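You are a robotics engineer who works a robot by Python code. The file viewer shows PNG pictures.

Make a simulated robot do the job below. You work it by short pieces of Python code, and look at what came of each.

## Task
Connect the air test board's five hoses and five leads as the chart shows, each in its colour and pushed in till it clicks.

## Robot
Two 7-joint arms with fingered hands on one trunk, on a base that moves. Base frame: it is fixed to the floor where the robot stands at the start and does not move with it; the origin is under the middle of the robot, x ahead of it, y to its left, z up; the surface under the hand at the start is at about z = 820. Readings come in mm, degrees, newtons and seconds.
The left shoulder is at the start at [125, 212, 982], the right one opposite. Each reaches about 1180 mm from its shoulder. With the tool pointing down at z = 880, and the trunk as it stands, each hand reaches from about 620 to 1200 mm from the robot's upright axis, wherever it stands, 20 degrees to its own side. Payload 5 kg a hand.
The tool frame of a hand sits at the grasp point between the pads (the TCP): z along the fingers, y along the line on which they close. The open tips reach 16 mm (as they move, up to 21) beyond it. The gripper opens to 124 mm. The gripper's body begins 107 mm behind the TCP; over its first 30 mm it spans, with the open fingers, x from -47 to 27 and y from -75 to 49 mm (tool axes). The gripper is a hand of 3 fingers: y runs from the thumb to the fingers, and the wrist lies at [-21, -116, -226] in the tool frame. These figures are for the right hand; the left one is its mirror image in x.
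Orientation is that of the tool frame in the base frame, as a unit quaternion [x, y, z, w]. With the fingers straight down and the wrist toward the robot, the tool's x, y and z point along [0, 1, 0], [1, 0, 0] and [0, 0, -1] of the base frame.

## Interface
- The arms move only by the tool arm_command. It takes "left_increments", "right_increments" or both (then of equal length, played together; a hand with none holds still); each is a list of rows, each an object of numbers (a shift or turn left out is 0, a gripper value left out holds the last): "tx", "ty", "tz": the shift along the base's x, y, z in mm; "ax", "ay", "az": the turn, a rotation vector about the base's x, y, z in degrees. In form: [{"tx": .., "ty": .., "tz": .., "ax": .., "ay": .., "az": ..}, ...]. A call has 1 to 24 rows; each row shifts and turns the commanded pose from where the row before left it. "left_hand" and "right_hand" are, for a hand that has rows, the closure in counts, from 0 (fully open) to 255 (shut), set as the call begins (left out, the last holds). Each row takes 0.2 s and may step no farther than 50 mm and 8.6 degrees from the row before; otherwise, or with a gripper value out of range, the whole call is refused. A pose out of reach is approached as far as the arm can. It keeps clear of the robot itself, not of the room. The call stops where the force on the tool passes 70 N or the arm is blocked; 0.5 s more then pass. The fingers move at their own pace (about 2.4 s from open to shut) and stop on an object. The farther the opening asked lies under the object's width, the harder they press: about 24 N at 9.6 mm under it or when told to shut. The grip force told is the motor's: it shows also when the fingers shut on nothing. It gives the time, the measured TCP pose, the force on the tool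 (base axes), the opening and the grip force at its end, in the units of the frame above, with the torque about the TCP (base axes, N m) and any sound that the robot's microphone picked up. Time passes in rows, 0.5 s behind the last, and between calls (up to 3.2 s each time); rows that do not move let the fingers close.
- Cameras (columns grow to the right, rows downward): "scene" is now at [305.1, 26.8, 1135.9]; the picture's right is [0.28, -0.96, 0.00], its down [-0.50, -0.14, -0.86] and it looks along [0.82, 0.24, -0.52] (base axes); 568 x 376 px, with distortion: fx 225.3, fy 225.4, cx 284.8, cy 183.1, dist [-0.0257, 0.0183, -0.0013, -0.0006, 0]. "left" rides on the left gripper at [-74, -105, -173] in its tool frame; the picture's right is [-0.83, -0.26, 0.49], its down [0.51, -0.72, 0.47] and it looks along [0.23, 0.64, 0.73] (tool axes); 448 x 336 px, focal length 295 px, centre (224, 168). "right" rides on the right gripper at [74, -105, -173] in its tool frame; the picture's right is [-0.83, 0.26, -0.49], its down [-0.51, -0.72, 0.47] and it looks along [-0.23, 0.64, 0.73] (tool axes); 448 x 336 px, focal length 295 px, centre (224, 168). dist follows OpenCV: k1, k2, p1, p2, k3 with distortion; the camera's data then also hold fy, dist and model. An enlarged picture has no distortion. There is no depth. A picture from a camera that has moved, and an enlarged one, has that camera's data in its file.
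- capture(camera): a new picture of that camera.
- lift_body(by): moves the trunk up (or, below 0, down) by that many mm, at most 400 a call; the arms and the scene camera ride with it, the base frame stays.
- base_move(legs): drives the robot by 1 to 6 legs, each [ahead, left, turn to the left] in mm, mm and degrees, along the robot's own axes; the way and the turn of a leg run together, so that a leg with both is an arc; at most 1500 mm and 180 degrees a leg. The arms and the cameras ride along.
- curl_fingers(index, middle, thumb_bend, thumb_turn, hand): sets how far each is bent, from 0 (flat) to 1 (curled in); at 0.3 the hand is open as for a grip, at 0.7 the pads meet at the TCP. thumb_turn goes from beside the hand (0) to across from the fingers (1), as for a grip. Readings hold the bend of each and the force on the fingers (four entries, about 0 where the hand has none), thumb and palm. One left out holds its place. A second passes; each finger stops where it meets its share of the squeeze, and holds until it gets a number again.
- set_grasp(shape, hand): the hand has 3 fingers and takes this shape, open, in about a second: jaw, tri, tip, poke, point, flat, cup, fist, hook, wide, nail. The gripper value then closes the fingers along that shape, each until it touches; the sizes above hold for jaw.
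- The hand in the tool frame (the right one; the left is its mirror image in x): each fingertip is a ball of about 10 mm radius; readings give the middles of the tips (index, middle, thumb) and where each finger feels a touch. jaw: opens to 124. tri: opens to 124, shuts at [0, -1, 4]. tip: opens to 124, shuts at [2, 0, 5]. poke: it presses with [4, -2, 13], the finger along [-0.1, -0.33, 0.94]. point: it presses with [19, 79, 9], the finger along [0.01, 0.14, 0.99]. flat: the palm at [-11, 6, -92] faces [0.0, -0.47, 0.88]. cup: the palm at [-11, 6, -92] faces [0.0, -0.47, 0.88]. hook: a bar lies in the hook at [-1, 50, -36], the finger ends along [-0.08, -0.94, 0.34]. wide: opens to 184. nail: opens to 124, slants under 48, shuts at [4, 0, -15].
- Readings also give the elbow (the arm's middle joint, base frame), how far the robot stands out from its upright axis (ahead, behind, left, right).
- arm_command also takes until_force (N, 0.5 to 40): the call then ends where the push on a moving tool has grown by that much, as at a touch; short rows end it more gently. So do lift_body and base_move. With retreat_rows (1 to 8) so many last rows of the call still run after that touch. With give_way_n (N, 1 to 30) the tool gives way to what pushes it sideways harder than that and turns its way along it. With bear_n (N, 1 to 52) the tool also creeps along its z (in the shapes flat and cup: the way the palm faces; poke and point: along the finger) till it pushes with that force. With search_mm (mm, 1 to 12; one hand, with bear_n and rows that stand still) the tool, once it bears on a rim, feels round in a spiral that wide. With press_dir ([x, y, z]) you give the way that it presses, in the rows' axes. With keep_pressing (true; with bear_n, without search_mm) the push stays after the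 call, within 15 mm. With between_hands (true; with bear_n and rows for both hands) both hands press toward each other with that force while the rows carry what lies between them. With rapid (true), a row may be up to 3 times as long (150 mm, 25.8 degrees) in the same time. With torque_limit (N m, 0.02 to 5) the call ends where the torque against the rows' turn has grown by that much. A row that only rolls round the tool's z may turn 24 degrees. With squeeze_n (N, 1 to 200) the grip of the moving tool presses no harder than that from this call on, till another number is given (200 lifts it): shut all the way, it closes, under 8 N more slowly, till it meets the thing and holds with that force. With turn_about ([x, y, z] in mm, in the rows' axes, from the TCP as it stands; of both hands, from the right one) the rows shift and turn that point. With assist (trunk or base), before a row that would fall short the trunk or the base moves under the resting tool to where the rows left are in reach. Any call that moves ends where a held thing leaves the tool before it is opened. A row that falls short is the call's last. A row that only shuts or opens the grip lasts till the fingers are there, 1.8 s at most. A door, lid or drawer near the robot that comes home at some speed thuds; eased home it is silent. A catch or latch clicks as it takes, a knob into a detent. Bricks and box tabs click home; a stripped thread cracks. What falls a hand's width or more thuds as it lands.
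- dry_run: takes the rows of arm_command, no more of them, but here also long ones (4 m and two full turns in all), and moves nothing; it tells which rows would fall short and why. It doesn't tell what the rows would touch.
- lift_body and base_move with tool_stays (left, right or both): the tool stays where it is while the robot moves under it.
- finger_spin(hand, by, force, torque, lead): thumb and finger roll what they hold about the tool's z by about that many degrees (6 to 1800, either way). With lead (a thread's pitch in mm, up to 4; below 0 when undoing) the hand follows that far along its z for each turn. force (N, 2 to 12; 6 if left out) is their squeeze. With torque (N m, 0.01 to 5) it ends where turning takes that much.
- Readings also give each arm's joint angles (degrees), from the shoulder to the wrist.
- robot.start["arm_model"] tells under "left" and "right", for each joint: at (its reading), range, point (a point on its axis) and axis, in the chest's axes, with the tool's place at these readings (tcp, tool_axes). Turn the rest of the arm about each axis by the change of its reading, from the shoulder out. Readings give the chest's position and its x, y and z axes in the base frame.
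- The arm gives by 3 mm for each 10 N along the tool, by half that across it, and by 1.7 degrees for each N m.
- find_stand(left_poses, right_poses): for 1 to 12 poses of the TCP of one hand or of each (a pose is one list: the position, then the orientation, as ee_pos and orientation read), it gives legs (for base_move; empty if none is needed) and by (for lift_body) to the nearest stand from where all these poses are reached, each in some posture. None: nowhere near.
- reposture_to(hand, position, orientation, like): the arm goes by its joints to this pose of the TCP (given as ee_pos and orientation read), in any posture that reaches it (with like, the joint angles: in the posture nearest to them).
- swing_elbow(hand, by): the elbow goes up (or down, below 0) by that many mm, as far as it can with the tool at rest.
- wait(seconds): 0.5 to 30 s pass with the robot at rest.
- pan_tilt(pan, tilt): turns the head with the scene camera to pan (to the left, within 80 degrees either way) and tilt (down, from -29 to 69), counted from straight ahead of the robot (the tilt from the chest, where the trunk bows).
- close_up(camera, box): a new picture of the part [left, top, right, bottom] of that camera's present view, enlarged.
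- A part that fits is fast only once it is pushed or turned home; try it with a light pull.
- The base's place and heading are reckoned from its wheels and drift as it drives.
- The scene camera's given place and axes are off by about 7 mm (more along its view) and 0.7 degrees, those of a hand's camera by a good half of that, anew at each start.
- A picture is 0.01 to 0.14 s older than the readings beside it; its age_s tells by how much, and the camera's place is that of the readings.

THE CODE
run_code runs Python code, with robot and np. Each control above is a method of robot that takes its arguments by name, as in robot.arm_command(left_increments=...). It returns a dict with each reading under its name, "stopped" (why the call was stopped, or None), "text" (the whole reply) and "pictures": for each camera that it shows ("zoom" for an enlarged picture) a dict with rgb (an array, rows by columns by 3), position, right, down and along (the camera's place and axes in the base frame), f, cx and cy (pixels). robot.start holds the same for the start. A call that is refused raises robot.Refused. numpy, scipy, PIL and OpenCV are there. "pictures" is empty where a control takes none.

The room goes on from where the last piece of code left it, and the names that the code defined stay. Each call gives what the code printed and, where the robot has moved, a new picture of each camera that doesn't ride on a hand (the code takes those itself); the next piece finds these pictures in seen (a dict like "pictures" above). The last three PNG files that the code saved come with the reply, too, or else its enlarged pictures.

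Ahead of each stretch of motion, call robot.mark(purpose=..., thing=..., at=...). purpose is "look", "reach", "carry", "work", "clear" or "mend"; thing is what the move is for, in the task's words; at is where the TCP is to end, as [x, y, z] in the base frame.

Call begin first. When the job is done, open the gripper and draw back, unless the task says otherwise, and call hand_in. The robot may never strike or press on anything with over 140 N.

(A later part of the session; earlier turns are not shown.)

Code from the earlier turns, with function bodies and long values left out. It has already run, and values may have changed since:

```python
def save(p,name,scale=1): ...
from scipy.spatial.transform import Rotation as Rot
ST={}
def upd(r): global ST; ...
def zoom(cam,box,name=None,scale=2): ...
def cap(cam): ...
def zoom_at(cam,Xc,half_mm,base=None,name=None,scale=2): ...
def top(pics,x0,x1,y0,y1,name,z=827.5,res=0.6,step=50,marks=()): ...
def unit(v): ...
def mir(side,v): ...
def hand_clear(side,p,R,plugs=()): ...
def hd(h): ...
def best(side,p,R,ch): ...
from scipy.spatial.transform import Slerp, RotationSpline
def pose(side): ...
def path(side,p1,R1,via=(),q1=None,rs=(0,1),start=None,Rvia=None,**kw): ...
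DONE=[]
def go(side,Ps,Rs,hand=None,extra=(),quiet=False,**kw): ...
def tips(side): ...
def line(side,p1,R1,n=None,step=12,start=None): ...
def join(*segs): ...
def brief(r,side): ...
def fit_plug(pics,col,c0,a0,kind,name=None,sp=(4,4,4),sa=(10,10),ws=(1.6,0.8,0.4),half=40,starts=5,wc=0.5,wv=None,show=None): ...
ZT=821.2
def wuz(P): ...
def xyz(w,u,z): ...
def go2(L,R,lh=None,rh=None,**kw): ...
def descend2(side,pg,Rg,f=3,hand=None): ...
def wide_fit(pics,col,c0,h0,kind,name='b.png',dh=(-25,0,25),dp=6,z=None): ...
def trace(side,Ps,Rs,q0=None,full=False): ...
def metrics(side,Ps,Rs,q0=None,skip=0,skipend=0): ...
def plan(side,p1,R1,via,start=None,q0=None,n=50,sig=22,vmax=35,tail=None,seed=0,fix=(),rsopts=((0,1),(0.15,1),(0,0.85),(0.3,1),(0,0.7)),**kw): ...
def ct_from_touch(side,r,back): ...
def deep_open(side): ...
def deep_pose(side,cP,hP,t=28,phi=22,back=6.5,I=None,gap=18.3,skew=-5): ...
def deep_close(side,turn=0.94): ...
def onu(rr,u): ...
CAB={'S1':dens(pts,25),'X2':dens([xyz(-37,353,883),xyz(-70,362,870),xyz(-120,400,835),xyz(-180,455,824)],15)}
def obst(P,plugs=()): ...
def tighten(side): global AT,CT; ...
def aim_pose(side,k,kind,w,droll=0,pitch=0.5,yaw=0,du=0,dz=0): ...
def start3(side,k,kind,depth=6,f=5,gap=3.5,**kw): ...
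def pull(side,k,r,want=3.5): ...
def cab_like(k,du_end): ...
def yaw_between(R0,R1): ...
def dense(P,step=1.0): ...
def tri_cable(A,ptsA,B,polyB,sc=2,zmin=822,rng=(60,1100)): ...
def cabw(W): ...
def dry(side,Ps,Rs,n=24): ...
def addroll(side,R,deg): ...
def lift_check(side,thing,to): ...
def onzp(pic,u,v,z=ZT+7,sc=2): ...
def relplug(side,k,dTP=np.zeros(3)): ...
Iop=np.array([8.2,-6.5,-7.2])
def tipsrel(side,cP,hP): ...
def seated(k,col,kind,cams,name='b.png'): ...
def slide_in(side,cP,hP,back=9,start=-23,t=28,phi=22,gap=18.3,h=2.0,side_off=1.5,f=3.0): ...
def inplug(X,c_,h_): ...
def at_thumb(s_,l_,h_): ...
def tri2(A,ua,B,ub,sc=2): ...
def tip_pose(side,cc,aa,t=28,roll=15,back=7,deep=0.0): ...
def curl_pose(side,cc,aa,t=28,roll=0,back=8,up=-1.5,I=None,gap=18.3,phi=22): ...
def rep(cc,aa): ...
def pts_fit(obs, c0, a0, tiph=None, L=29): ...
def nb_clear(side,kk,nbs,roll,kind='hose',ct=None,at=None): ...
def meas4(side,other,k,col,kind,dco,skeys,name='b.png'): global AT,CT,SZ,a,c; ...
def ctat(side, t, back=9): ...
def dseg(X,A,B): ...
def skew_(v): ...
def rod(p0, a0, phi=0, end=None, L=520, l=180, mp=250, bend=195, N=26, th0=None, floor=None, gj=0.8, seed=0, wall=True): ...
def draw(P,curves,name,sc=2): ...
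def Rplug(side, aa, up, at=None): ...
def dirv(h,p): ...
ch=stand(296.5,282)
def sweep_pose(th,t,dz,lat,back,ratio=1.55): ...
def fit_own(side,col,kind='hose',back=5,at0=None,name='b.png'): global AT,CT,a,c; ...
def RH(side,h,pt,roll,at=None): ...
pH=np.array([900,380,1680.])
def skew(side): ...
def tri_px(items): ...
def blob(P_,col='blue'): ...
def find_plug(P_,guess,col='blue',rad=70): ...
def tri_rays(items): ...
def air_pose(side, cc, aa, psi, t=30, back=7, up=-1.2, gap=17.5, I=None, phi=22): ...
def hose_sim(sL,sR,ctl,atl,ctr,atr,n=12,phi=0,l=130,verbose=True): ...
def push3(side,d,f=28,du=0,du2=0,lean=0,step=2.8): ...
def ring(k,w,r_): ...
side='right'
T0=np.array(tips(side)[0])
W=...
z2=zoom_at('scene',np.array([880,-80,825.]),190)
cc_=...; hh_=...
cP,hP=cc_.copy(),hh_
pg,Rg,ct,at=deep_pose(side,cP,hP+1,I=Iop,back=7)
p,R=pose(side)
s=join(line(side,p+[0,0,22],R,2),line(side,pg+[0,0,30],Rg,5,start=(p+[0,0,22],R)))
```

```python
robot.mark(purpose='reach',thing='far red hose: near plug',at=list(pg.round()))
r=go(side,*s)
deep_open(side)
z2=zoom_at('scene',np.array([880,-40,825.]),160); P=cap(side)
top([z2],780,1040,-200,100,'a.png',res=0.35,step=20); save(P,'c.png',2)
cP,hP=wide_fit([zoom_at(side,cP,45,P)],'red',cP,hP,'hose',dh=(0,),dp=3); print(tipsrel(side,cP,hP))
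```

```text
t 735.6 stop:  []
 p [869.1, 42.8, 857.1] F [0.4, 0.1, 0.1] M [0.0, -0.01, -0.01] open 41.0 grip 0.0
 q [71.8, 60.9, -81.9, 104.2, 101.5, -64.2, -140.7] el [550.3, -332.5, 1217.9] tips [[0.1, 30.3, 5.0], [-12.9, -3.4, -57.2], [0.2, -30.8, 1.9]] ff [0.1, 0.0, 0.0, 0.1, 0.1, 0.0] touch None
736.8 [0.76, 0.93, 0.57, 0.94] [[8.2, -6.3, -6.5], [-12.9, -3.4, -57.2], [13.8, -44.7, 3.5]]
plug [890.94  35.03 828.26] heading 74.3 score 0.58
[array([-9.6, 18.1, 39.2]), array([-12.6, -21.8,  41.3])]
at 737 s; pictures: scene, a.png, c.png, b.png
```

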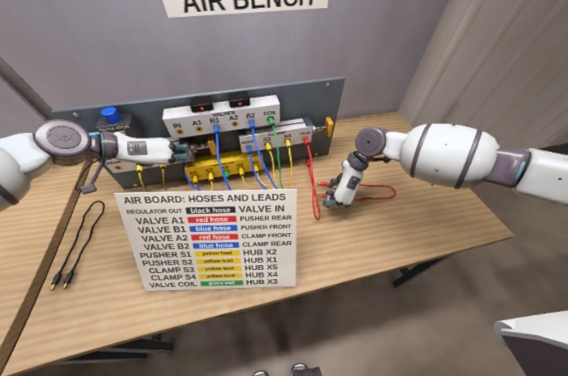

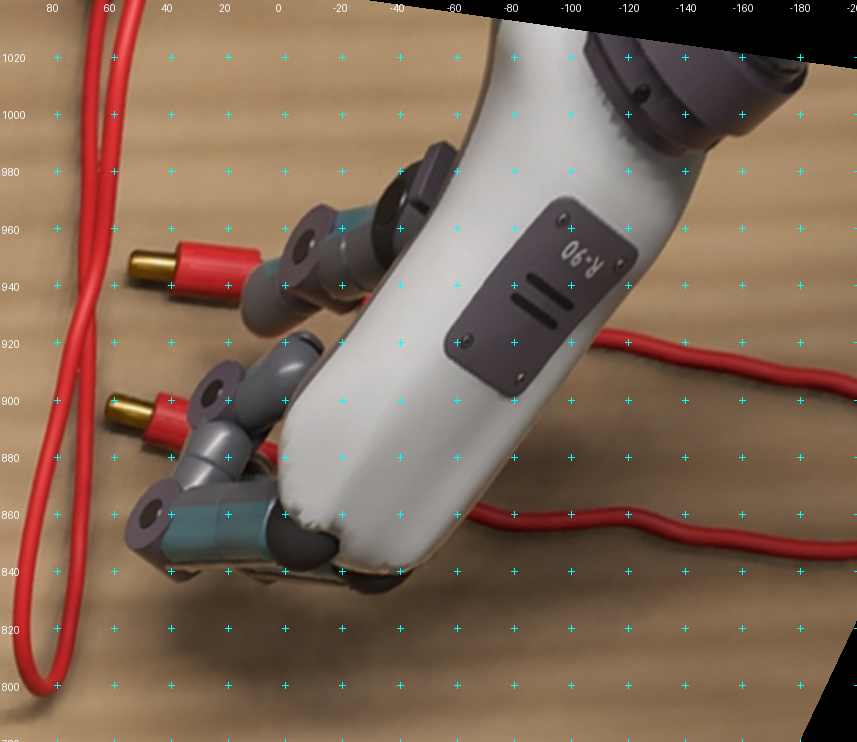

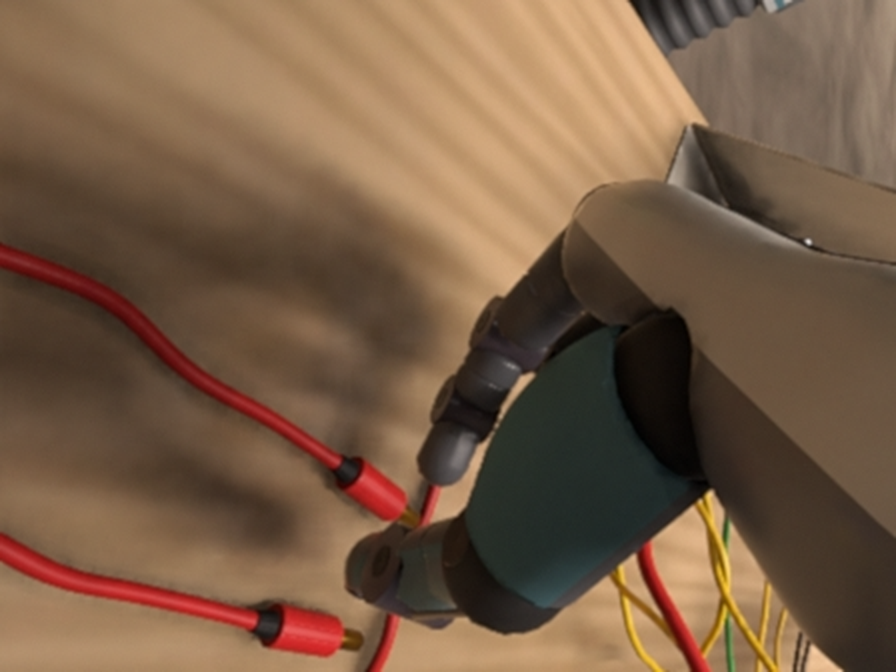

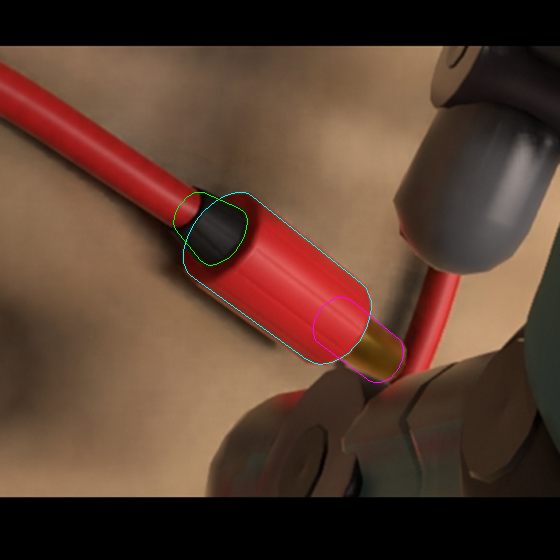

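```python
pg,Rg,ct,at=deep_pose(side,cP,hP+1.5,back=7,t=33); print(hand_clear(side,pg,Rg,DONE))
r=descend2(side,pg,Rg); tr_=tipsrel(side,cP,hP); print(tr_)
save(zoom_at(side,cP,35),'a.png',1)
if -10.5<tr_[0][0]<-5.5 and 16.3<tr_[0][1]<19.6:
    r=deep_close(side,turn=0.924); print(tipsrel(side,cP,hP),skew(side))
    if r['right_opening']>12.5 and r['right_grip_force']>6:
        robot.mark(purpose='carry',thing='far red hose: lift it for the left hand',at=list(pH))
        r=upd(robot.arm_command(right_increments=[dict(tz=z) for z in (4,6,8)])); brief(r,side); print(skew(side))
        p,R=pose(side); save(zoom_at(side,p+R@np.array([3,-11.5,4.5]),35),'b.png',1)
```

```text
{'table': (5, 12), 'board': (141, 16), 'chart': (186, 7), 'plugs': (147, 0), 'cable': (28, 13)}
t 739.7 stop: stopped in row 11 (right hand): the force on the tool changed by as much as was asked; the commanded pose now lies on the row's line, as far along as the tool g []
 p [869.8, 46.5, 828.9] F [1.4, -1.1, 3.6] M [-0.03, -0.02, -0.01] open 25.1 grip 1.5
 q [67.6, 60.5, -80.4, 100.7, 105.5, -61.0, -148.5] el [543.2, -331.3, 1200.1] tips [[7.7, -6.0, -6.6], [-12.9, -3.4, -57.2], [13.8, -44.7, 3.5]] ff [3.4, 0.1, 0.1, 0.0, 0.1, 0.1] touch [[14.8, -1.2, 1.1], None, None]
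 tips z 10.6 11.6 vs plan [-0.2  1.9  0.3]
[array([-5.3, 19.1, 10.6]), array([ -8.5, -21.2,  11.6])]
at 740 s; pictures: scene, a.png
```

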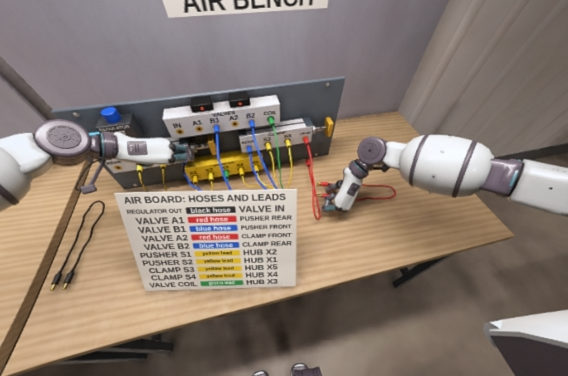

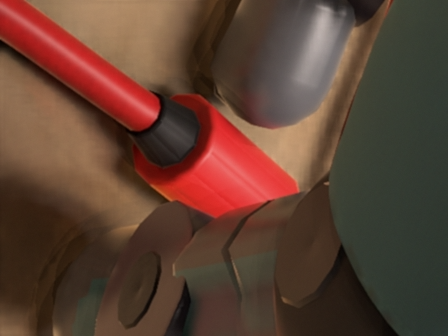

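```python
d=-hd(hP)*2.3
r=upd(robot.arm_command(right_increments=[dict(tx=d[0]/2,ty=d[1]/2,tz=1.3),dict(tx=d[0]/2,ty=d[1]/2,tz=0),dict(tz=-1.4)])); tr_=tipsrel(side,cP,hP); print(tr_,r['right_force'])
if -10.5<tr_[0][0]<-5.5 and 16<tr_[0][1]<20:
    r=deep_close(side,turn=0.924); print(tipsrel(side,cP,hP),skew(side))
    if r['right_opening']>12.5 and r['right_grip_force']>6:
        robot.mark(purpose='carry',thing='far red hose: lift it for the left hand',at=list(pH))
        r=upd(robot.arm_command(right_increments=[dict(tz=z) for z in (4,6,8)])); brief(r,side); print(skew(side))
        p,R=pose(side); save(zoom_at(side,p+R@np.array([3,-11.5,4.5]),35),'b.png',1)
```

```text
[array([-10.1,  15.8,  11. ]), array([-12.1, -22.3,  10.2])] [-0.3, -1.0, -0.9]
at 741 s; pictures: scene
```

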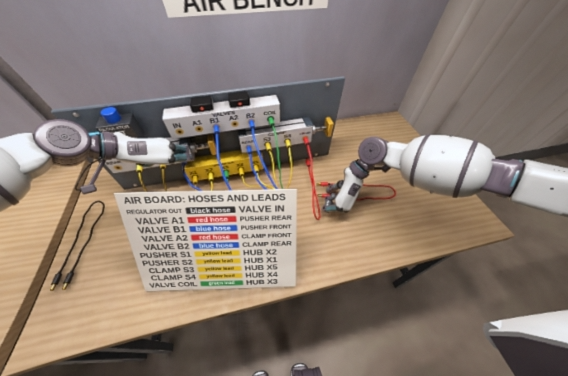

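```python
def prechk(side,col,cP,hP,name='b.png'):
    c2,h2=wide_fit([zoom_at(side,cP,35)],col,cP,hP,'hose',dh=(0,),dp=2,name=name); p,R=pose(side)
    print('nominal tips',[np.array([(X-c2)@hd(h2),(X-c2)@hd(h2+90),X[2]-ZT]).round(1) for X in (p+R@mir(side,[8.2,-6,-6.8]),p+R@mir(side,[14,-45,4.3]))],'read',ST[side+'_fingertips'][::2]); return c2,h2
c2,h2=prechk(side,'red',cP,hP)
```

```text
plug [889.73  35.02 828.23] heading 75.6 score 0.39
nominal tips [array([-8.7, 17. ,  9. ]), array([-12.1, -23.8,   9.5])] read [[7.9, -8.8, -8.0], [13.8, -44.7, 3.5]]
at 741 s; pictures: b.png
```

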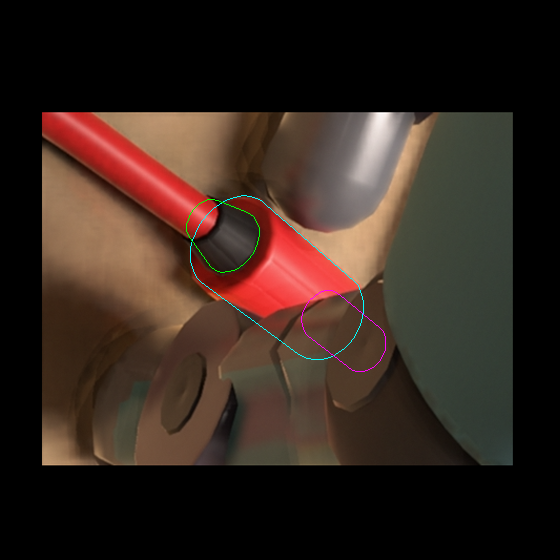

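```python
r=deep_close(side,turn=0.924); print(tipsrel(side,c2,h2),skew(side))
if r['right_opening']>12.5 and r['right_grip_force']>6:
    robot.mark(purpose='carry',thing='far red hose: lift it for the left hand',at=list(pH))
    r=upd(robot.arm_command(right_increments=[dict(tz=z) for z in (4,6,8)])); brief(r,side); print(skew(side))
p,R=pose(side); save(zoom_at(side,p+R@np.array([3,-11.5,4.5]),35),'b.png',1)
```

```text
t 742.2 stop:  []
 p [870.1, 42.9, 830.4] F [1.9, -2.6, 6.5] M [-0.11, -0.15, 0.03] open 16.1 grip 17.2
 q [67.6, 60.8, -80.3, 100.8, 105.5, -61.0, -148.6] el [539.5, -332.3, 1200.6] tips [[7.0, -4.6, -9.0], [-12.9, -3.4, -57.2], [8.9, -31.1, 6.7]] ff [15.5, 0.0, 0.1, 0.0, 19.0, 0.0] touch [[9.4, -8.8, 0.6], None, [9.5, -24.8, 4.5]]
[0.76, 0.93, 0.7, 0.97] [13.91  9.19]
[array([-8.5, 19.1, 13.9]), array([ -4.8, -11.2,   9.2])] -1.9000000000000004
t 743.2 stop:  []
 p [868.8, 43.0, 845.7] F [-0.4, -0.3, -1.2] M [0.01, 0.02, 0.03] open 14.7 grip 14.4
 q [68.3, 61.4, -79.5, 102.0, 105.8, -62.2, -147.6] el [541.8, -333.8, 1208.0] tips [[8.1, -1.2, -7.0], [-12.9, -3.4, -57.2], [9.9, -28.8, 6.2]] ff [14.6, 0.0, 0.0, 0.0, 14.5, 0.0] touch [[13.5, -6.1, 2.6], None, [10.7, -19.5, 6.2]]
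-1.8000000000000007
at 743 s; pictures: scene, b.png
```

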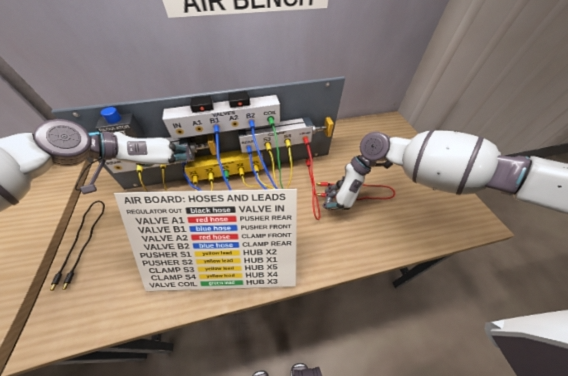

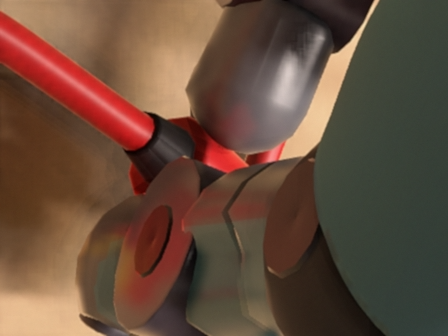

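```python
CT=np.array([3,-12.5,4.0]); AT=unit(np.array([-0.85,0.07,0.52]))
def shaped(p0,R0,p1,R1,n,ramp=6.7):
    t=np.linspace(0,n,n*20+1); v=np.minimum(1,np.minimum(t,n-t)/ramp); x=np.r_[0,np.cumsum((v[1:]+v[:-1])/2)]; x=(x/x[-1])[::20]
    return p0+np.outer(x,p1-p0),Slerp([0,1],Rot.from_matrix([R0,R1]))(x).as_matrix()
pH=np.array([915,385,1690.]); RHh=RH('right',10,33,28,at=AT)
for pM,ang in ((np.array([1010,10,1690.]),(-10,33,28)),(np.array([1010,10,1690.]),(5,38,28)),(np.array([1010,10,1690.]),(-20,30,28))):
    RM=RH('right',*ang,at=AT)
    sA=path(side,pM,RM,via=[np.array([880,10,1000.]),np.array([1000,5,1300.])],vmax=44,rs=(0,0.7)); m=metrics(side,*sA)
    sB=shaped(pM,RM,pH,RHh,16); print(ang,end=' '); trace(side,*join(sA,sB))
```

```text
(-10, 33, 28) n 38 {'table': (22, 12, 'r0'), 'cable': (39, 13, 'r0'), 'margin': (11, 5, 'r10'), 'self': (41, 0, 'r22')} dq 14 q [130.  40. -74. 106. 100. -26. -36.]
(5, 38, 28) n 38 {'table': (22, 12, 'r0'), 'cable': (39, 13, 'r0'), 'margin': (0, 5, 'r12'), 'self': (34, 0, 'r22')} dq 7 q [137.  41. -83. 106. 108. -20. -40.]
(-20, 30, 28) n 39 {'table': (22, 12, 'r0'), 'cable': (39, 13, 'r0'), 'margin': (18, 4, 'r14'), 'self': (44, 0, 'r23')} dq 40 q [122.  38. -64. 106.  94. -33. -34.]
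at 743 s; pictures: none, as the robot has not moved
```

```python
for ang,mid in (((-15,30,26),(-10,3,0)),((-10,30,24),(0,3,5)),((-15,28,24),(-15,8,10))):
  for rs in ((0,0.9),(0,1)):
    RM=RH('right',*ang,at=AT)
    sA=path(side,pM,RM,via=[np.array([880,0,1000.]),np.array([1000,0,1300.])],vmax=44,rs=rs,Rvia=[RH('right',*mid,at=AT)])
    sB=shaped(pM,RM,pH,RHh,16); print(ang,mid,rs,len(sA[0])-1,end=' '); trace(side,*join(sA,sB))
```

```text
(-15, 30, 26) (-10, 3, 0) (0, 0.9) 26 n 42 {'table': (22, 12, 'r0'), 'cable': (39, 13, 'r0'), 'margin': (19, 4, 'r12'), 'self': (37, 0, 'r26')} dq 12 q [116.  35. -55. 106.  89. -39. -34.]
(-15, 30, 26) (-10, 3, 0) (0, 1) 25 n 41 {'table': (22, 12, 'r0'), 'cable': (39, 13, 'r0'), 'margin': (21, 4, 'r11'), 'self': (36, 0, 'r24')} dq 12 q [115.  34. -54. 106.  89. -40. -34.]
(-10, 30, 24) (0, 3, 5) (0, 0.9) 25 n 41 {'table': (22, 12, 'r0'), 'cable': (39, 13, 'r0'), 'margin': (24, 7, 'r0'), 'self': (34, 0, 'r25')} dq 11 q [119.  36. -59. 106.  92. -36. -34.]
(-10, 30, 24) (0, 3, 5) (0, 1) 24 n 40 {'table': (22, 12, 'r0'), 'cable': (39, 13, 'r0'), 'margin': (24, 7, 'r0'), 'self': (33, 0, 'r24')} dq 11 q [118.  36. -58. 106.  91. -36. -34.]
(-15, 28, 24) (-15, 8, 10) (0, 0.9) 26 n 42 {'table': (22, 12, 'r0'), 'cable': (39, 13, 'r0'), 'margin': (16, 4, 'r13'), 'self': (35, 0, 'r26')} dq 19 q [115.  34. -54. 106.  89. -39. -34.]
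(-15, 28, 24) (-15, 8, 10) (0, 1) 26 n 42 {'table': (22, 12, 'r0'), 'cable': (39, 13, 'r0'), 'margin': (18, 4, 'r12'), 'self': (34, 0, 'r26')} dq 16 q [115.  34. -54. 106.  89. -40. -34.]
at 743 s; pictures: none, as the robot has not moved
```

```python
RM=RH('right',-10,30,24,at=AT)
sA=path(side,pM,RM,via=[np.array([880,0,1000.]),np.array([1000,0,1300.])],vmax=44,rs=(0,1),Rvia=[RH('right',0,3,5,at=AT)]); sB=shaped(pM,RM,pH,RHh,16)
IL=np.array([-8.2,-5.4,-6.2]); cE=np.array([830,400,1160.])
pp,RR,ct,at,nw,dw=air_pose('left',cE,unit(np.array([0,0.02,-1.])),72,gap=21.5,I=IL); pL=pp-nw*80
sL=plan('left',pL,RR,[xyz(-65,430,1080),xyz(-110,420,1160)],n=40,vmax=30,sig=15); mL=metrics('left',*sL); assert mL['cl']>15 and len(sA[0])<=25
r=go(side,*sA); print(skew(side))
save(cap('scene'),'c.png',1)
if r['right_opening']>12.3 and -9<skew(side)<5:
    r=go2(sL,sB); print(skew(side))
    r=upd(robot.curl_fingers(hand='left',index=0.762,thumb_turn=0.92,thumb_bend=0.46))
    save(cap('left'),'b.png',2); z=zoom('scene',[130,20,330,200],'a.png',scale=2)
```

```text
rs (0, 1) via [array([ -65.,  430., 1080.]), array([-110.,  420., 1160.])]
n 16 {'board': (37, 11, 'r0'), 'chart': (36, 14, 'r0'), 'plugs': (31, 11, 'r0'), 'cable': (51, 11, 'r0'), 'margin': (19, 5, 'r16'), 'self': (37, 0, 'r7')} dq 8 q [ 95.  67. -90. 103. 145. -54.  -0.]
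t 748.4 stop:  []
 p [1011.1, 11.2, 1689.3] F [0.2, 0.0, -0.5] M [0.0, -0.01, 0.0] open 14.6 grip 14.2
 q [115.2, 59.5, -52.3, 95.3, 105.3, -50.8, -54.9] el [581.0, -330.3, 1425.1] tips [[8.4, -1.0, -6.5], [-12.9, -3.4, -57.2], [9.9, -28.8, 6.2]] ff [14.4, 0.0, 0.0, 0.1, 14.3, 0.0] touch [[11.8, -5.1, 2.6], None, [10.1, -19.8, 6.0]]
-1.5
t 752.2 stop:  []
 p [877.4, 465.0, 1158.1] F [0.6, -0.6, -0.3] M [0.0, 0.0, 0.0] open 38.4 grip 0.0
 q [94.4, 66.8, -88.8, 102.4, 144.1, -54.5, -0.4] el [542.5, 918.1, 1317.6] tips [[-0.9, 28.4, 5.4], [12.5, -3.9, -57.0], [0.4, -31.1, 3.0]] ff [0.1, 0.0, 0.0, 0.0, 0.0, 0.0] touch None
t 752.2 stop:  []
 p [914.9, 385.0, 1689.7] F [-0.4, -0.6, 0.2] M [0.02, -0.05, 0.02] open 14.6 grip 14.7
 q [117.9, 35.8, -58.3, 105.8, 90.7, -35.9, -33.3] el [711.3, -187.8, 1472.3] tips [[8.4, -1.0, -6.5], [-12.9, -3.4, -57.2], [9.9, -28.8, 6.2]] ff [14.4, 0.0, 0.0, 0.0, 14.4, 0.0] touch [[12.8, -5.0, 4.3], None, [10.4, -20.5, 6.1]]
-1.5
at 754 s; pictures: scene, c.png, b.png, a.png
```

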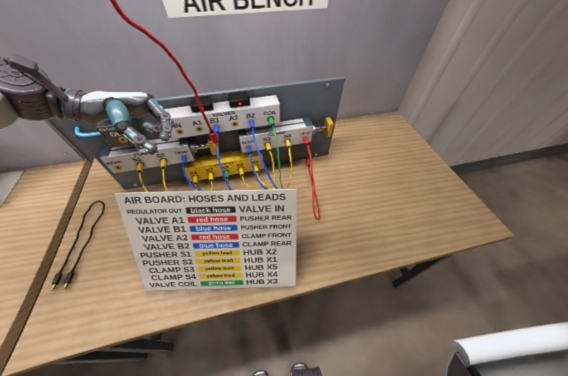

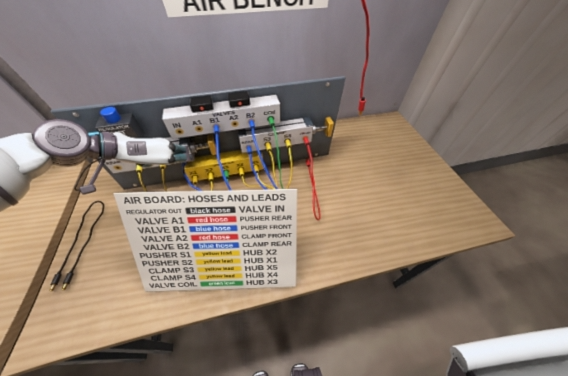

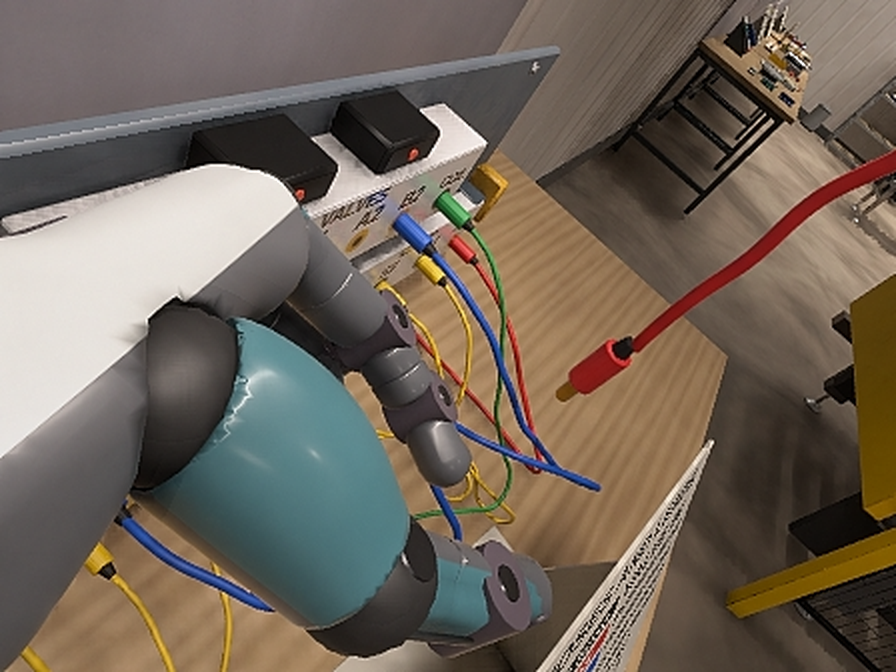

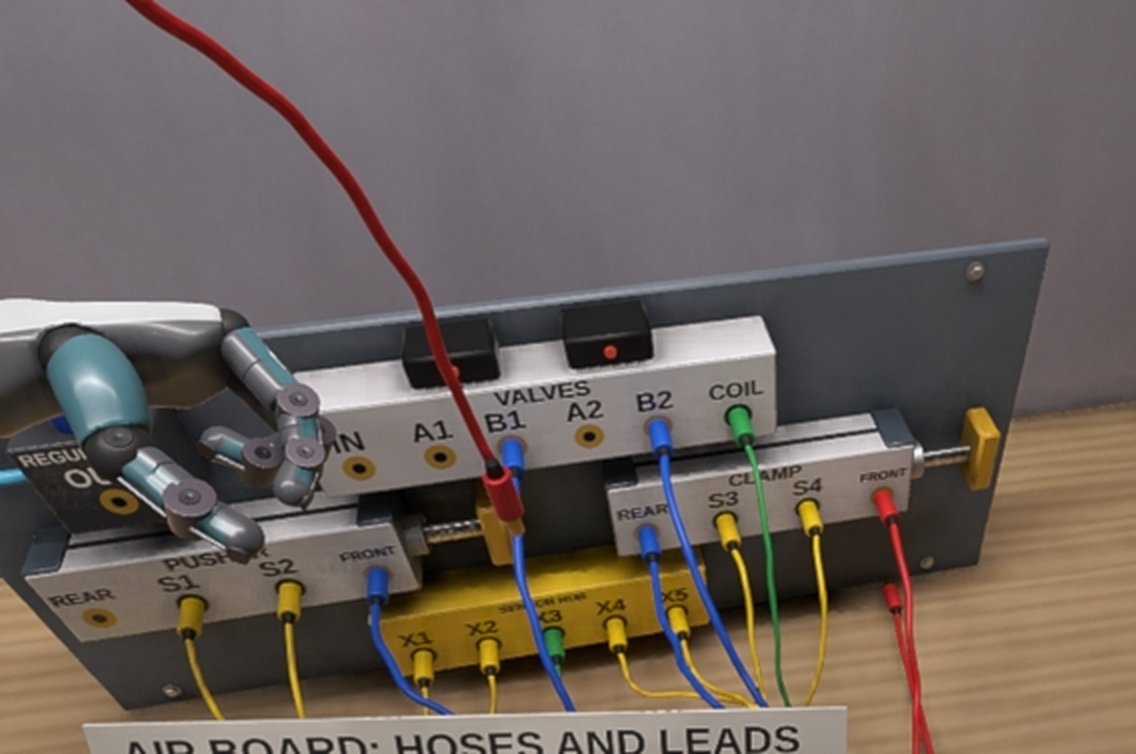

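```python
PLp=cap('left'); G=tri_px([(PLp,598,368),(z,503,495)]); print(G)
def track(G,col,n=6):
    out=[]
    for i in range(n):
        Pq=zoom_at('left',G,70); Ps_=zoom_at('scene',G,70)
        out.append(tri_rays([(Pq,*find_plug(Pq,G,col,rad=200)),(Ps_,*find_plug(Ps_,G,col,rad=200))]))
    print(np.array(out).round(1).tolist()); return out[-1],Pq,Ps_
G,Pq,Ps_=track(G,'red'); save(Pq,'a.png',1); save(Ps_,'b.png',1)
```

```text
[ 858.44  353.5  1165.46]
[[886.6, 367.1, 1161.8], [870.6, 361.5, 1161.2], [858.9, 358.2, 1164.6], [856.3, 358.1, 1167.1], [865.0, 361.8, 1165.4], [876.8, 366.9, 1165.9]]
at 758 s; pictures: a.png, b.png
```

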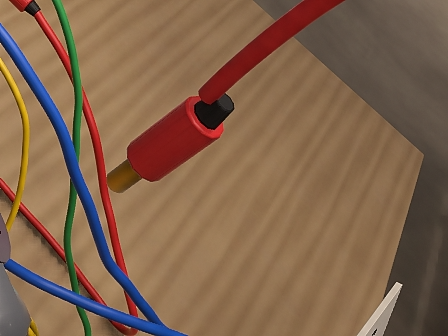

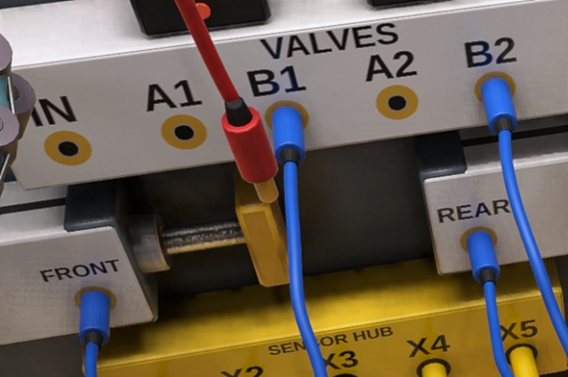

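```python
G,Pq,Ps_=track(np.array([875,365,1163.]),'red',8)
```

```text
[[874.8, 362.0, 1162.2], [865.5, 359.8, 1163.8], [863.5, 361.5, 1164.5], [868.6, 364.5, 1164.0], [876.4, 368.1, 1164.8], [885.4, 370.0, 1164.1], [888.7, 369.4, 1163.1], [887.0, 366.6, 1161.4]]
at 762 s; pictures: 2847_zoom.png, 2849_zoom.png, 2851_zoom.png
```

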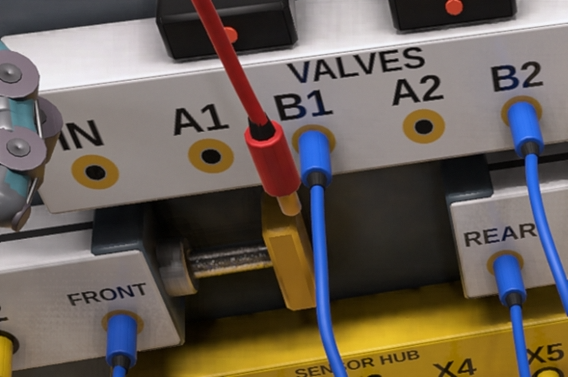

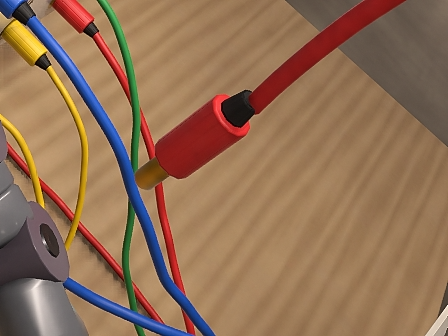

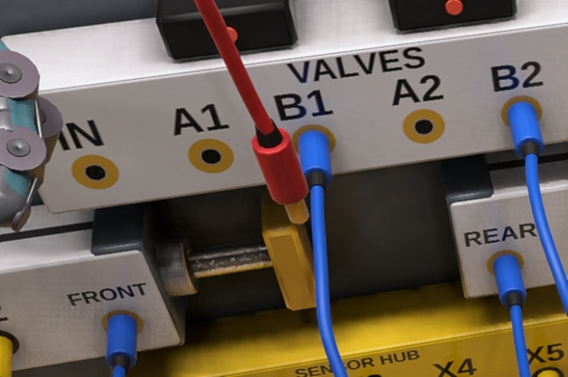

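```python
cH=np.array([876,365,1163.3]); Pq=zoom_at('left',cH,45); Ps_=zoom_at('scene',cH,45); Gq=tri_rays([(Pq,*find_plug(Pq,cH,'red',200)),(Ps_,*find_plug(Ps_,cH,'red',200))])
_,aH=fit_plug([Pq,Ps_],'red',Gq,unit(np.array([0.05,-0.1,-1.])),'hose','a.png',sp=(5,5,5),sa=(12,12)); print(Gq,aH)
pp,RR,ct,at,nw,dw=air_pose('left',cH,aH,78,gap=21.5,t=31); print(hand_clear('left',pp,RR,DONE))
pso=pp-nw*30
s=path('left',pso,RR,via=[(pose('left')[0]+pso)/2-nw*8],vmax=25); m=metrics('left',*s); trace('left',*s); assert m['cl']>15
robot.mark(purpose='reach',thing='far red hose: hanging plug',at=list(pp.round()))
r=go('left',*s)
G,Pq,Ps_=track(cH,'red',6); save(Pq,'b.png',1)
```

```text
fit shift [-3.65 -0.64  0.3   4.07 -4.04] score 0.56 2nd [ 0.04 -0.03 -0.03  0.15  0.08]
[ 869.88  365.54 1163.81] [ 0.08 -0.   -1.  ]
{'table': (334, 13), 'board': (32, 7), 'chart': (133, 11), 'plugs': (67, 13), 'cable': (82, 13)}
n 5 {'board': (25, 7, 'r5'), 'margin': (19, 5, 'r0'), 'self': (56, 0, 'r0')} dq 4 q [ 96.  62. -90. 107. 138. -40.   7.]
t 766.9 stop:  []
 p [906.2, 385.6, 1161.5] F [0.2, 0.9, 0.3] M [0.0, 0.0, 0.03] open 29.9 grip 0.1
 q [95.6, 62.2, -90.2, 106.6, 137.4, -39.7, 7.5] el [576.3, 898.6, 1318.0] tips [[-7.5, -6.1, -7.3], [12.5, -3.9, -57.0], [-13.7, -49.7, 3.9]] ff [0.0, 0.0, 0.1, 0.0, 0.1, 0.0] touch None
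[[878.2, 368.0, 1162.1], [884.3, 369.0, 1161.9], [886.5, 368.4, 1161.6], [884.7, 367.3, 1159.8], [880.8, 365.9, 1160.0], [875.1, 364.0, 1161.0]]
at 768 s; pictures: scene, a.png, b.png
```

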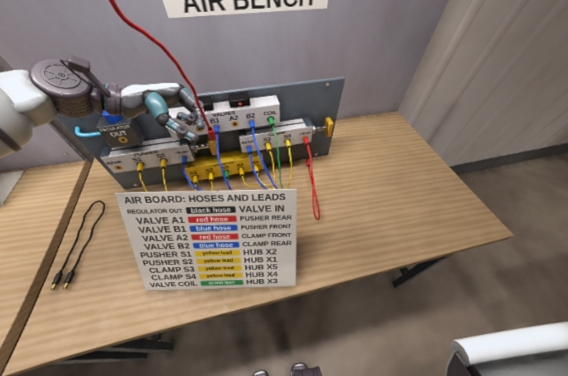

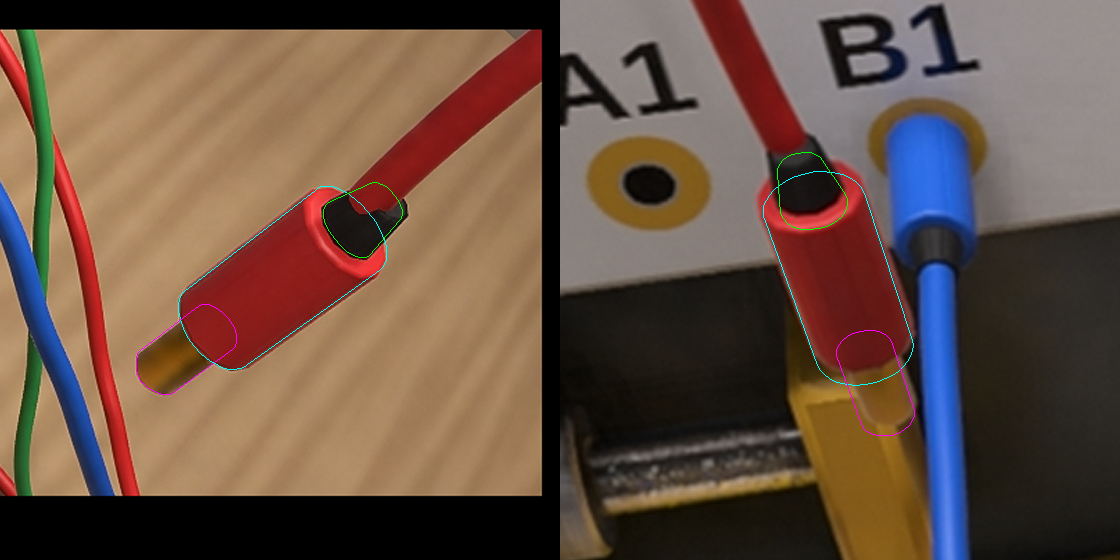

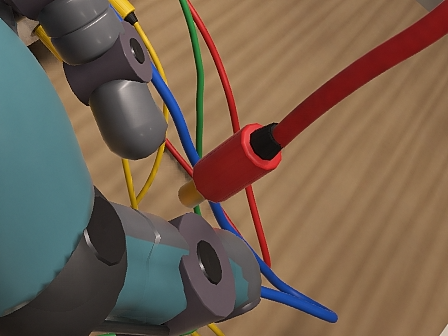

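```python
import inspect
print(cH,aH, CT,AT)
print(pose('left')[0],pose('right')[0],ST['left_fingertips'],ST['right_opening'],skew('right'))
G=np.array([878,366,1161.])
G,Pq,Ps_=track(G,'red',6)
save(Pq,'a.png') if False else None
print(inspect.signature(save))
```

```text
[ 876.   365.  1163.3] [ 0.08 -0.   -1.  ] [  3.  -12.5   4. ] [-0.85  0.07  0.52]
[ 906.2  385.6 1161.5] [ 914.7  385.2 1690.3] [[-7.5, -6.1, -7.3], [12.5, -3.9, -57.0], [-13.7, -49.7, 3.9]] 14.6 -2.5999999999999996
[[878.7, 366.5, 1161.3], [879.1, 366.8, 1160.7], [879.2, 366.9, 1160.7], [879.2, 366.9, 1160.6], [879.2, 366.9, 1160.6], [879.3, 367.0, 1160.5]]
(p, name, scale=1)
at 772 s; pictures: 2901_zoom.png, 2903_zoom.png, 2905_zoom.png
```

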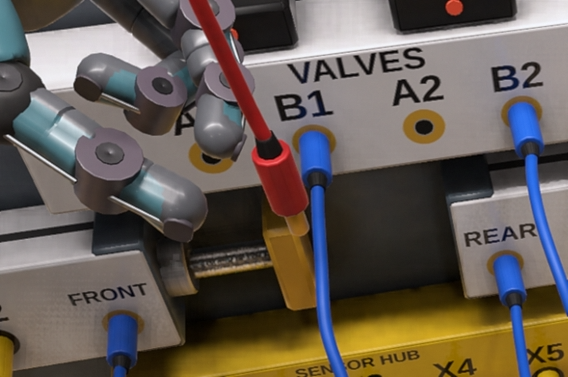

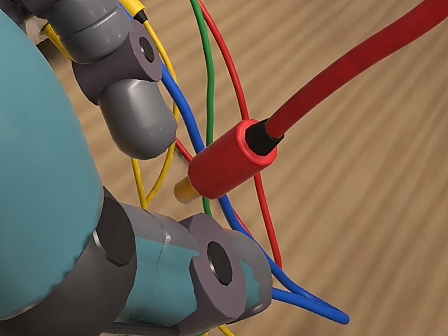

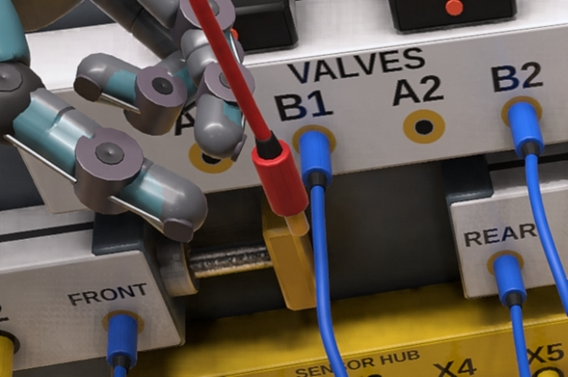

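```python
Pq=zoom_at('left',G,45); Ps_=zoom_at('scene',G,45)
res=fit_plug([Pq,Ps_],'red',G+np.array([0,0,2.]),unit(np.array([0.08,0.01,-1.])),'hose',name='fit.png')
print(res)
```

```text
fit shift [-3.48  0.41  0.24 -2.37  0.12] score 0.54 2nd [ 0.07 -0.04 -0.02 -0.05  0.04]
(array([ 879.21,  367.38, 1166.03]), array([ 0.09, -0.03, -1.  ]))
at 775 s; pictures: fit.png
```

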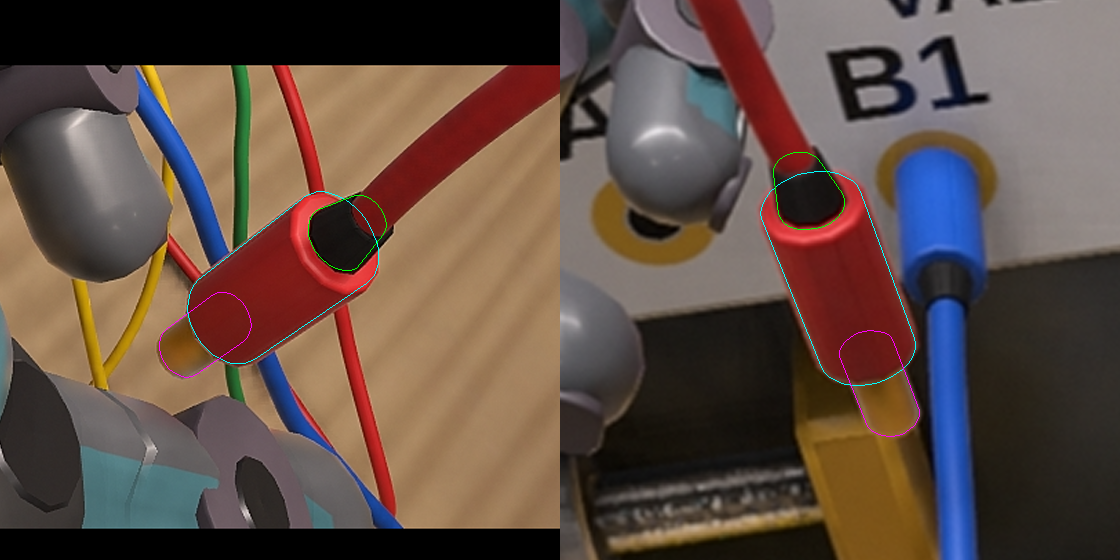

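```python
cH,aH=res
pA,RA,ctA,atA,nwA,dA=air_pose('left',cH,aH,78,gap=21,up=3,t=31)
pB,RB,ctB,atB,nwB,dB=air_pose('left',cH,aH,78,gap=17.3,up=0,back=7,t=31)
print(pA,pB,ctB,atB,nwB,dB)
p0,R0=pose('left')
print(p0, np.degrees(np.arccos((np.trace(R0.T@RB)-1)/2)))
s=path('left',pB,RB,via=[pA],vmax=10)
print(np.round(s[0],1))
I=np.array(ST['left_fingertips'][0]); Th=np.array(ST['left_fingertips'][2])
for p,R in zip(*s):
    for T in (I,Th):
        v=p+R@T-cH; ax=v@aH; print('  ',round(ax,1),round(np.linalg.norm(v-ax*aH),1),end='')
    print()
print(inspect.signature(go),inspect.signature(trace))
trace('left',*s)
```

```text
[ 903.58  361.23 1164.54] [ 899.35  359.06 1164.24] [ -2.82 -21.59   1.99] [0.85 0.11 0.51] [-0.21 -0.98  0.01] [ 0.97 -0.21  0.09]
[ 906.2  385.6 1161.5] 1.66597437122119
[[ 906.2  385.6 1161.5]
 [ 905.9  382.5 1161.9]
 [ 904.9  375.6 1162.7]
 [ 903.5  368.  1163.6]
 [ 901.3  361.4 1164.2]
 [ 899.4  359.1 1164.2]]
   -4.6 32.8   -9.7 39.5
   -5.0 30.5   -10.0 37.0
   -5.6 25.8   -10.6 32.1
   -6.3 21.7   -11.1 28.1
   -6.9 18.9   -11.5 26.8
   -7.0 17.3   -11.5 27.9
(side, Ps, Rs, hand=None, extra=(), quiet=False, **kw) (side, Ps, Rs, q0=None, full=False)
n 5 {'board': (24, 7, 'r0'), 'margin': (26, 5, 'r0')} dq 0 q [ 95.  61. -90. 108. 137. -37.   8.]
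at 775 s; pictures: none, as the robot has not moved
```

```python
robot.mark(purpose='reach',thing='far red hose, free plug',at=[float(x) for x in pB])
r=go('left',*s)
def relair(side,c,a):
    out=[]
    for T in tips(side)[::2]:
        v=T-c; ax=v@a; out.append((round(ax,1),round(np.linalg.norm(v-ax*a),1)))
    return out
print(relair('left',cH,aH))
Pq=zoom_at('left',cH,45); Ps_=zoom_at('scene',cH,45)
res2=fit_plug([Pq,Ps_],'red',cH,aH,'hose',name='fit.png'); print(res2, relair('left',*res2))
```

```text
t 776.5 stop:  []
 p [898.9, 358.7, 1165.7] F [-0.2, -0.5, -0.2] M [0.0, 0.01, 0.02] open 29.9 grip 0.1
 q [96.1, 61.0, -90.9, 108.5, 137.4, -36.4, 8.5] el [584.6, 892.7, 1319.2] tips [[-7.5, -6.1, -7.3], [12.5, -3.9, -57.0], [-13.7, -49.7, 3.9]] ff [0.0, 0.0, 0.0, 0.1, 0.0, 0.0] touch None
[(np.float64(-8.5), np.float64(17.1)), (np.float64(-13.2), np.float64(28.1))]
fit shift [0.83 0.89 1.09 0.   0.72] score 0.45 2nd [ 0.  0. -0.  0. -0.]
(array([ 880.6 ,  367.83, 1165.3 ]), array([ 0.1 , -0.03, -0.99])) [(np.float64(-9.1), np.float64(16.1)), (np.float64(-14.4), np.float64(29.1))]
at 777 s; pictures: scene, fit.png
```

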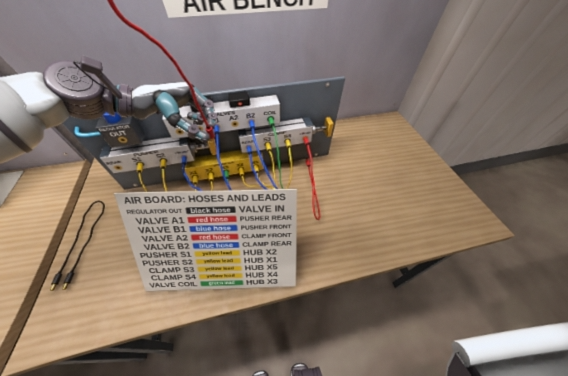

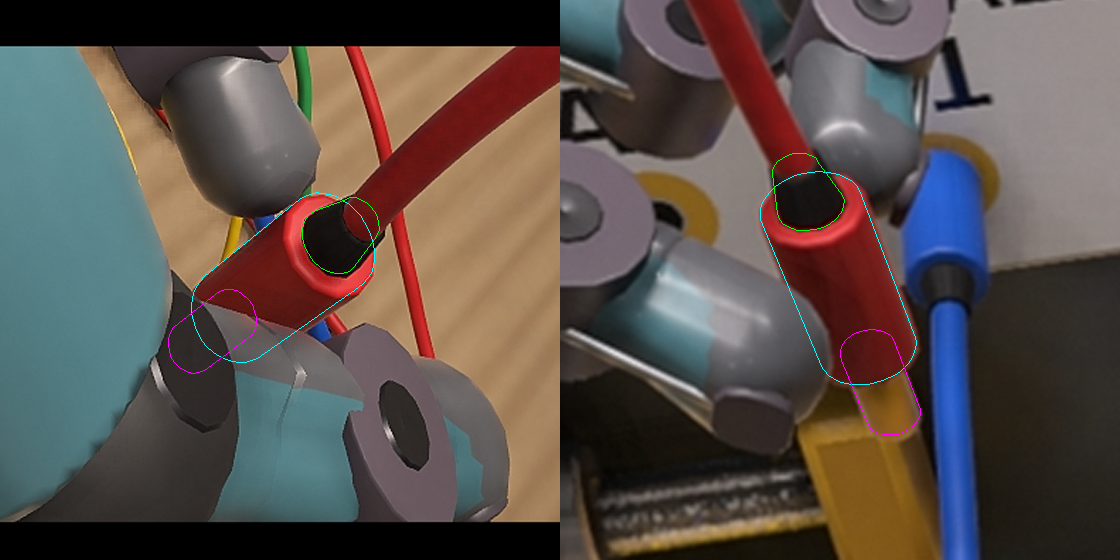

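```python
r=upd(robot.curl_fingers(hand='left',thumb_bend=0.69,thumb_turn=0.927)); brief(r,'left'); print('skew',skew('left'))
print(r['right_force'],r['right_opening'],r['right_grip_force'],skew('right'))
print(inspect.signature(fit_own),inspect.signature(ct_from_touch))
Pq=zoom_at('left',cH,45); Ps_=zoom_at('scene',cH,45)
res3=fit_plug([Pq,Ps_],'red',res2[0],res2[1],'hose',name='fit.png'); print(res3, relair('left',*res3))
```

```text
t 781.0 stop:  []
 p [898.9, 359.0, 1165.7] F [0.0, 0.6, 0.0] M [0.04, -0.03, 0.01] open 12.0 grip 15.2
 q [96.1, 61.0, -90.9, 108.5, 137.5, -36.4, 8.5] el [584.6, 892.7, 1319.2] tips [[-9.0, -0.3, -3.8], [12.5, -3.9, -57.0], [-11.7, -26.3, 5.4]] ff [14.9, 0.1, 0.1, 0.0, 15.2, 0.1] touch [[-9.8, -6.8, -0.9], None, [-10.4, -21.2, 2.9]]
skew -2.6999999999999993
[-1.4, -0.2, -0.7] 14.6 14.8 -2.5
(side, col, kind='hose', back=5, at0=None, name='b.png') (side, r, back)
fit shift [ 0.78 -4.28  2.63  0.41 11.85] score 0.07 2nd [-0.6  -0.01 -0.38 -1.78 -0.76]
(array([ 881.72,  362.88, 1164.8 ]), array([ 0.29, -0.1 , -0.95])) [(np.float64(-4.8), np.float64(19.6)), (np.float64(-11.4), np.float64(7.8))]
at 781 s; pictures: scene, fit.png
```

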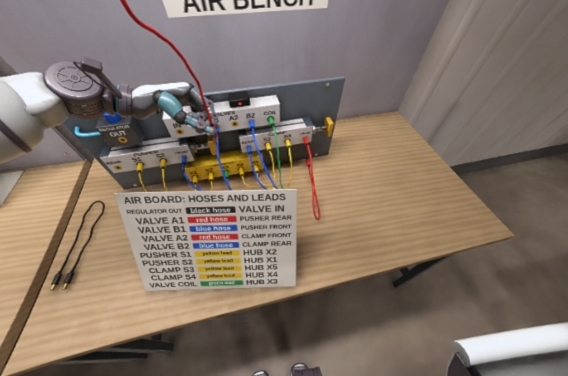

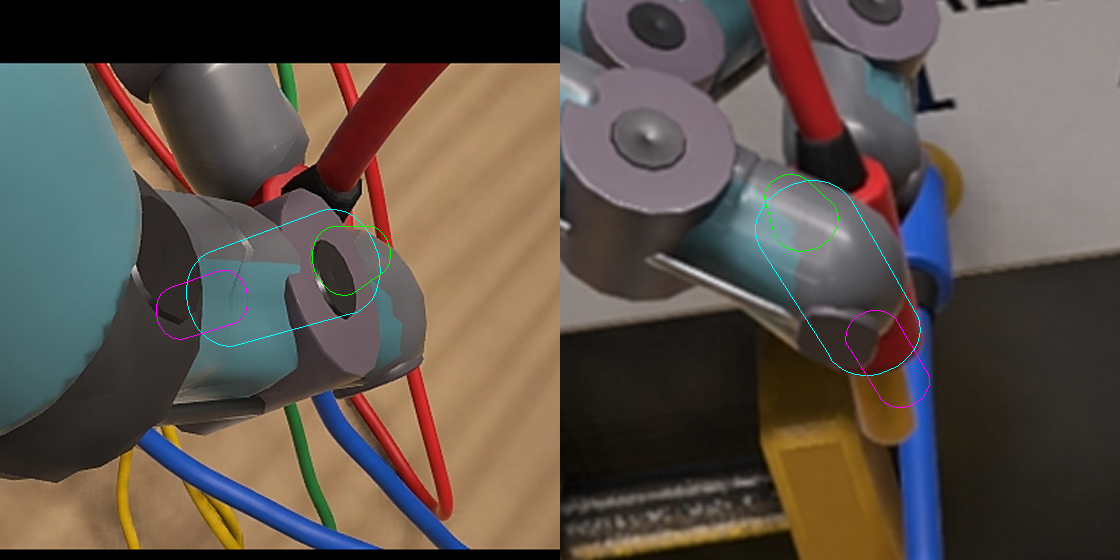

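```python
pL,RL=pose('left')
tc=r['left_touch']; mid=(np.array(tc[0])+np.array(tc[2]))/2; dd=unit(np.array(tc[0])-np.array(tc[2]))
at0=RL.T@res2[1]; at0=unit(at0-dd*(dd@at0)); ct0=mid+at0*8
print(ct0,at0)
res3=fit_plug([Pq,Ps_],'red',pL+RL@ct0,RL@at0,'hose',name='fit.png',sp=(3,2,2),sa=(6,6))
CTL=RL.T@(res3[0]-pL); ATL=RL.T@res3[1]; print(CTL,ATL,relair('left',*res3))
```

```text
[ -3.28 -13.2    5.11] [0.85 0.1  0.51]
fit shift [ 0.75  0.68 -0.34  0.74 -9.96] score 0.26 2nd [1.12 0.48 0.91 2.69 3.19]
[ -2.29 -13.57   5.  ] [ 0.84 -0.07  0.53] [(np.float64(-11.3), np.float64(13.1)), (np.float64(-6.8), np.float64(14.3))]
at 781 s; pictures: fit.png
```

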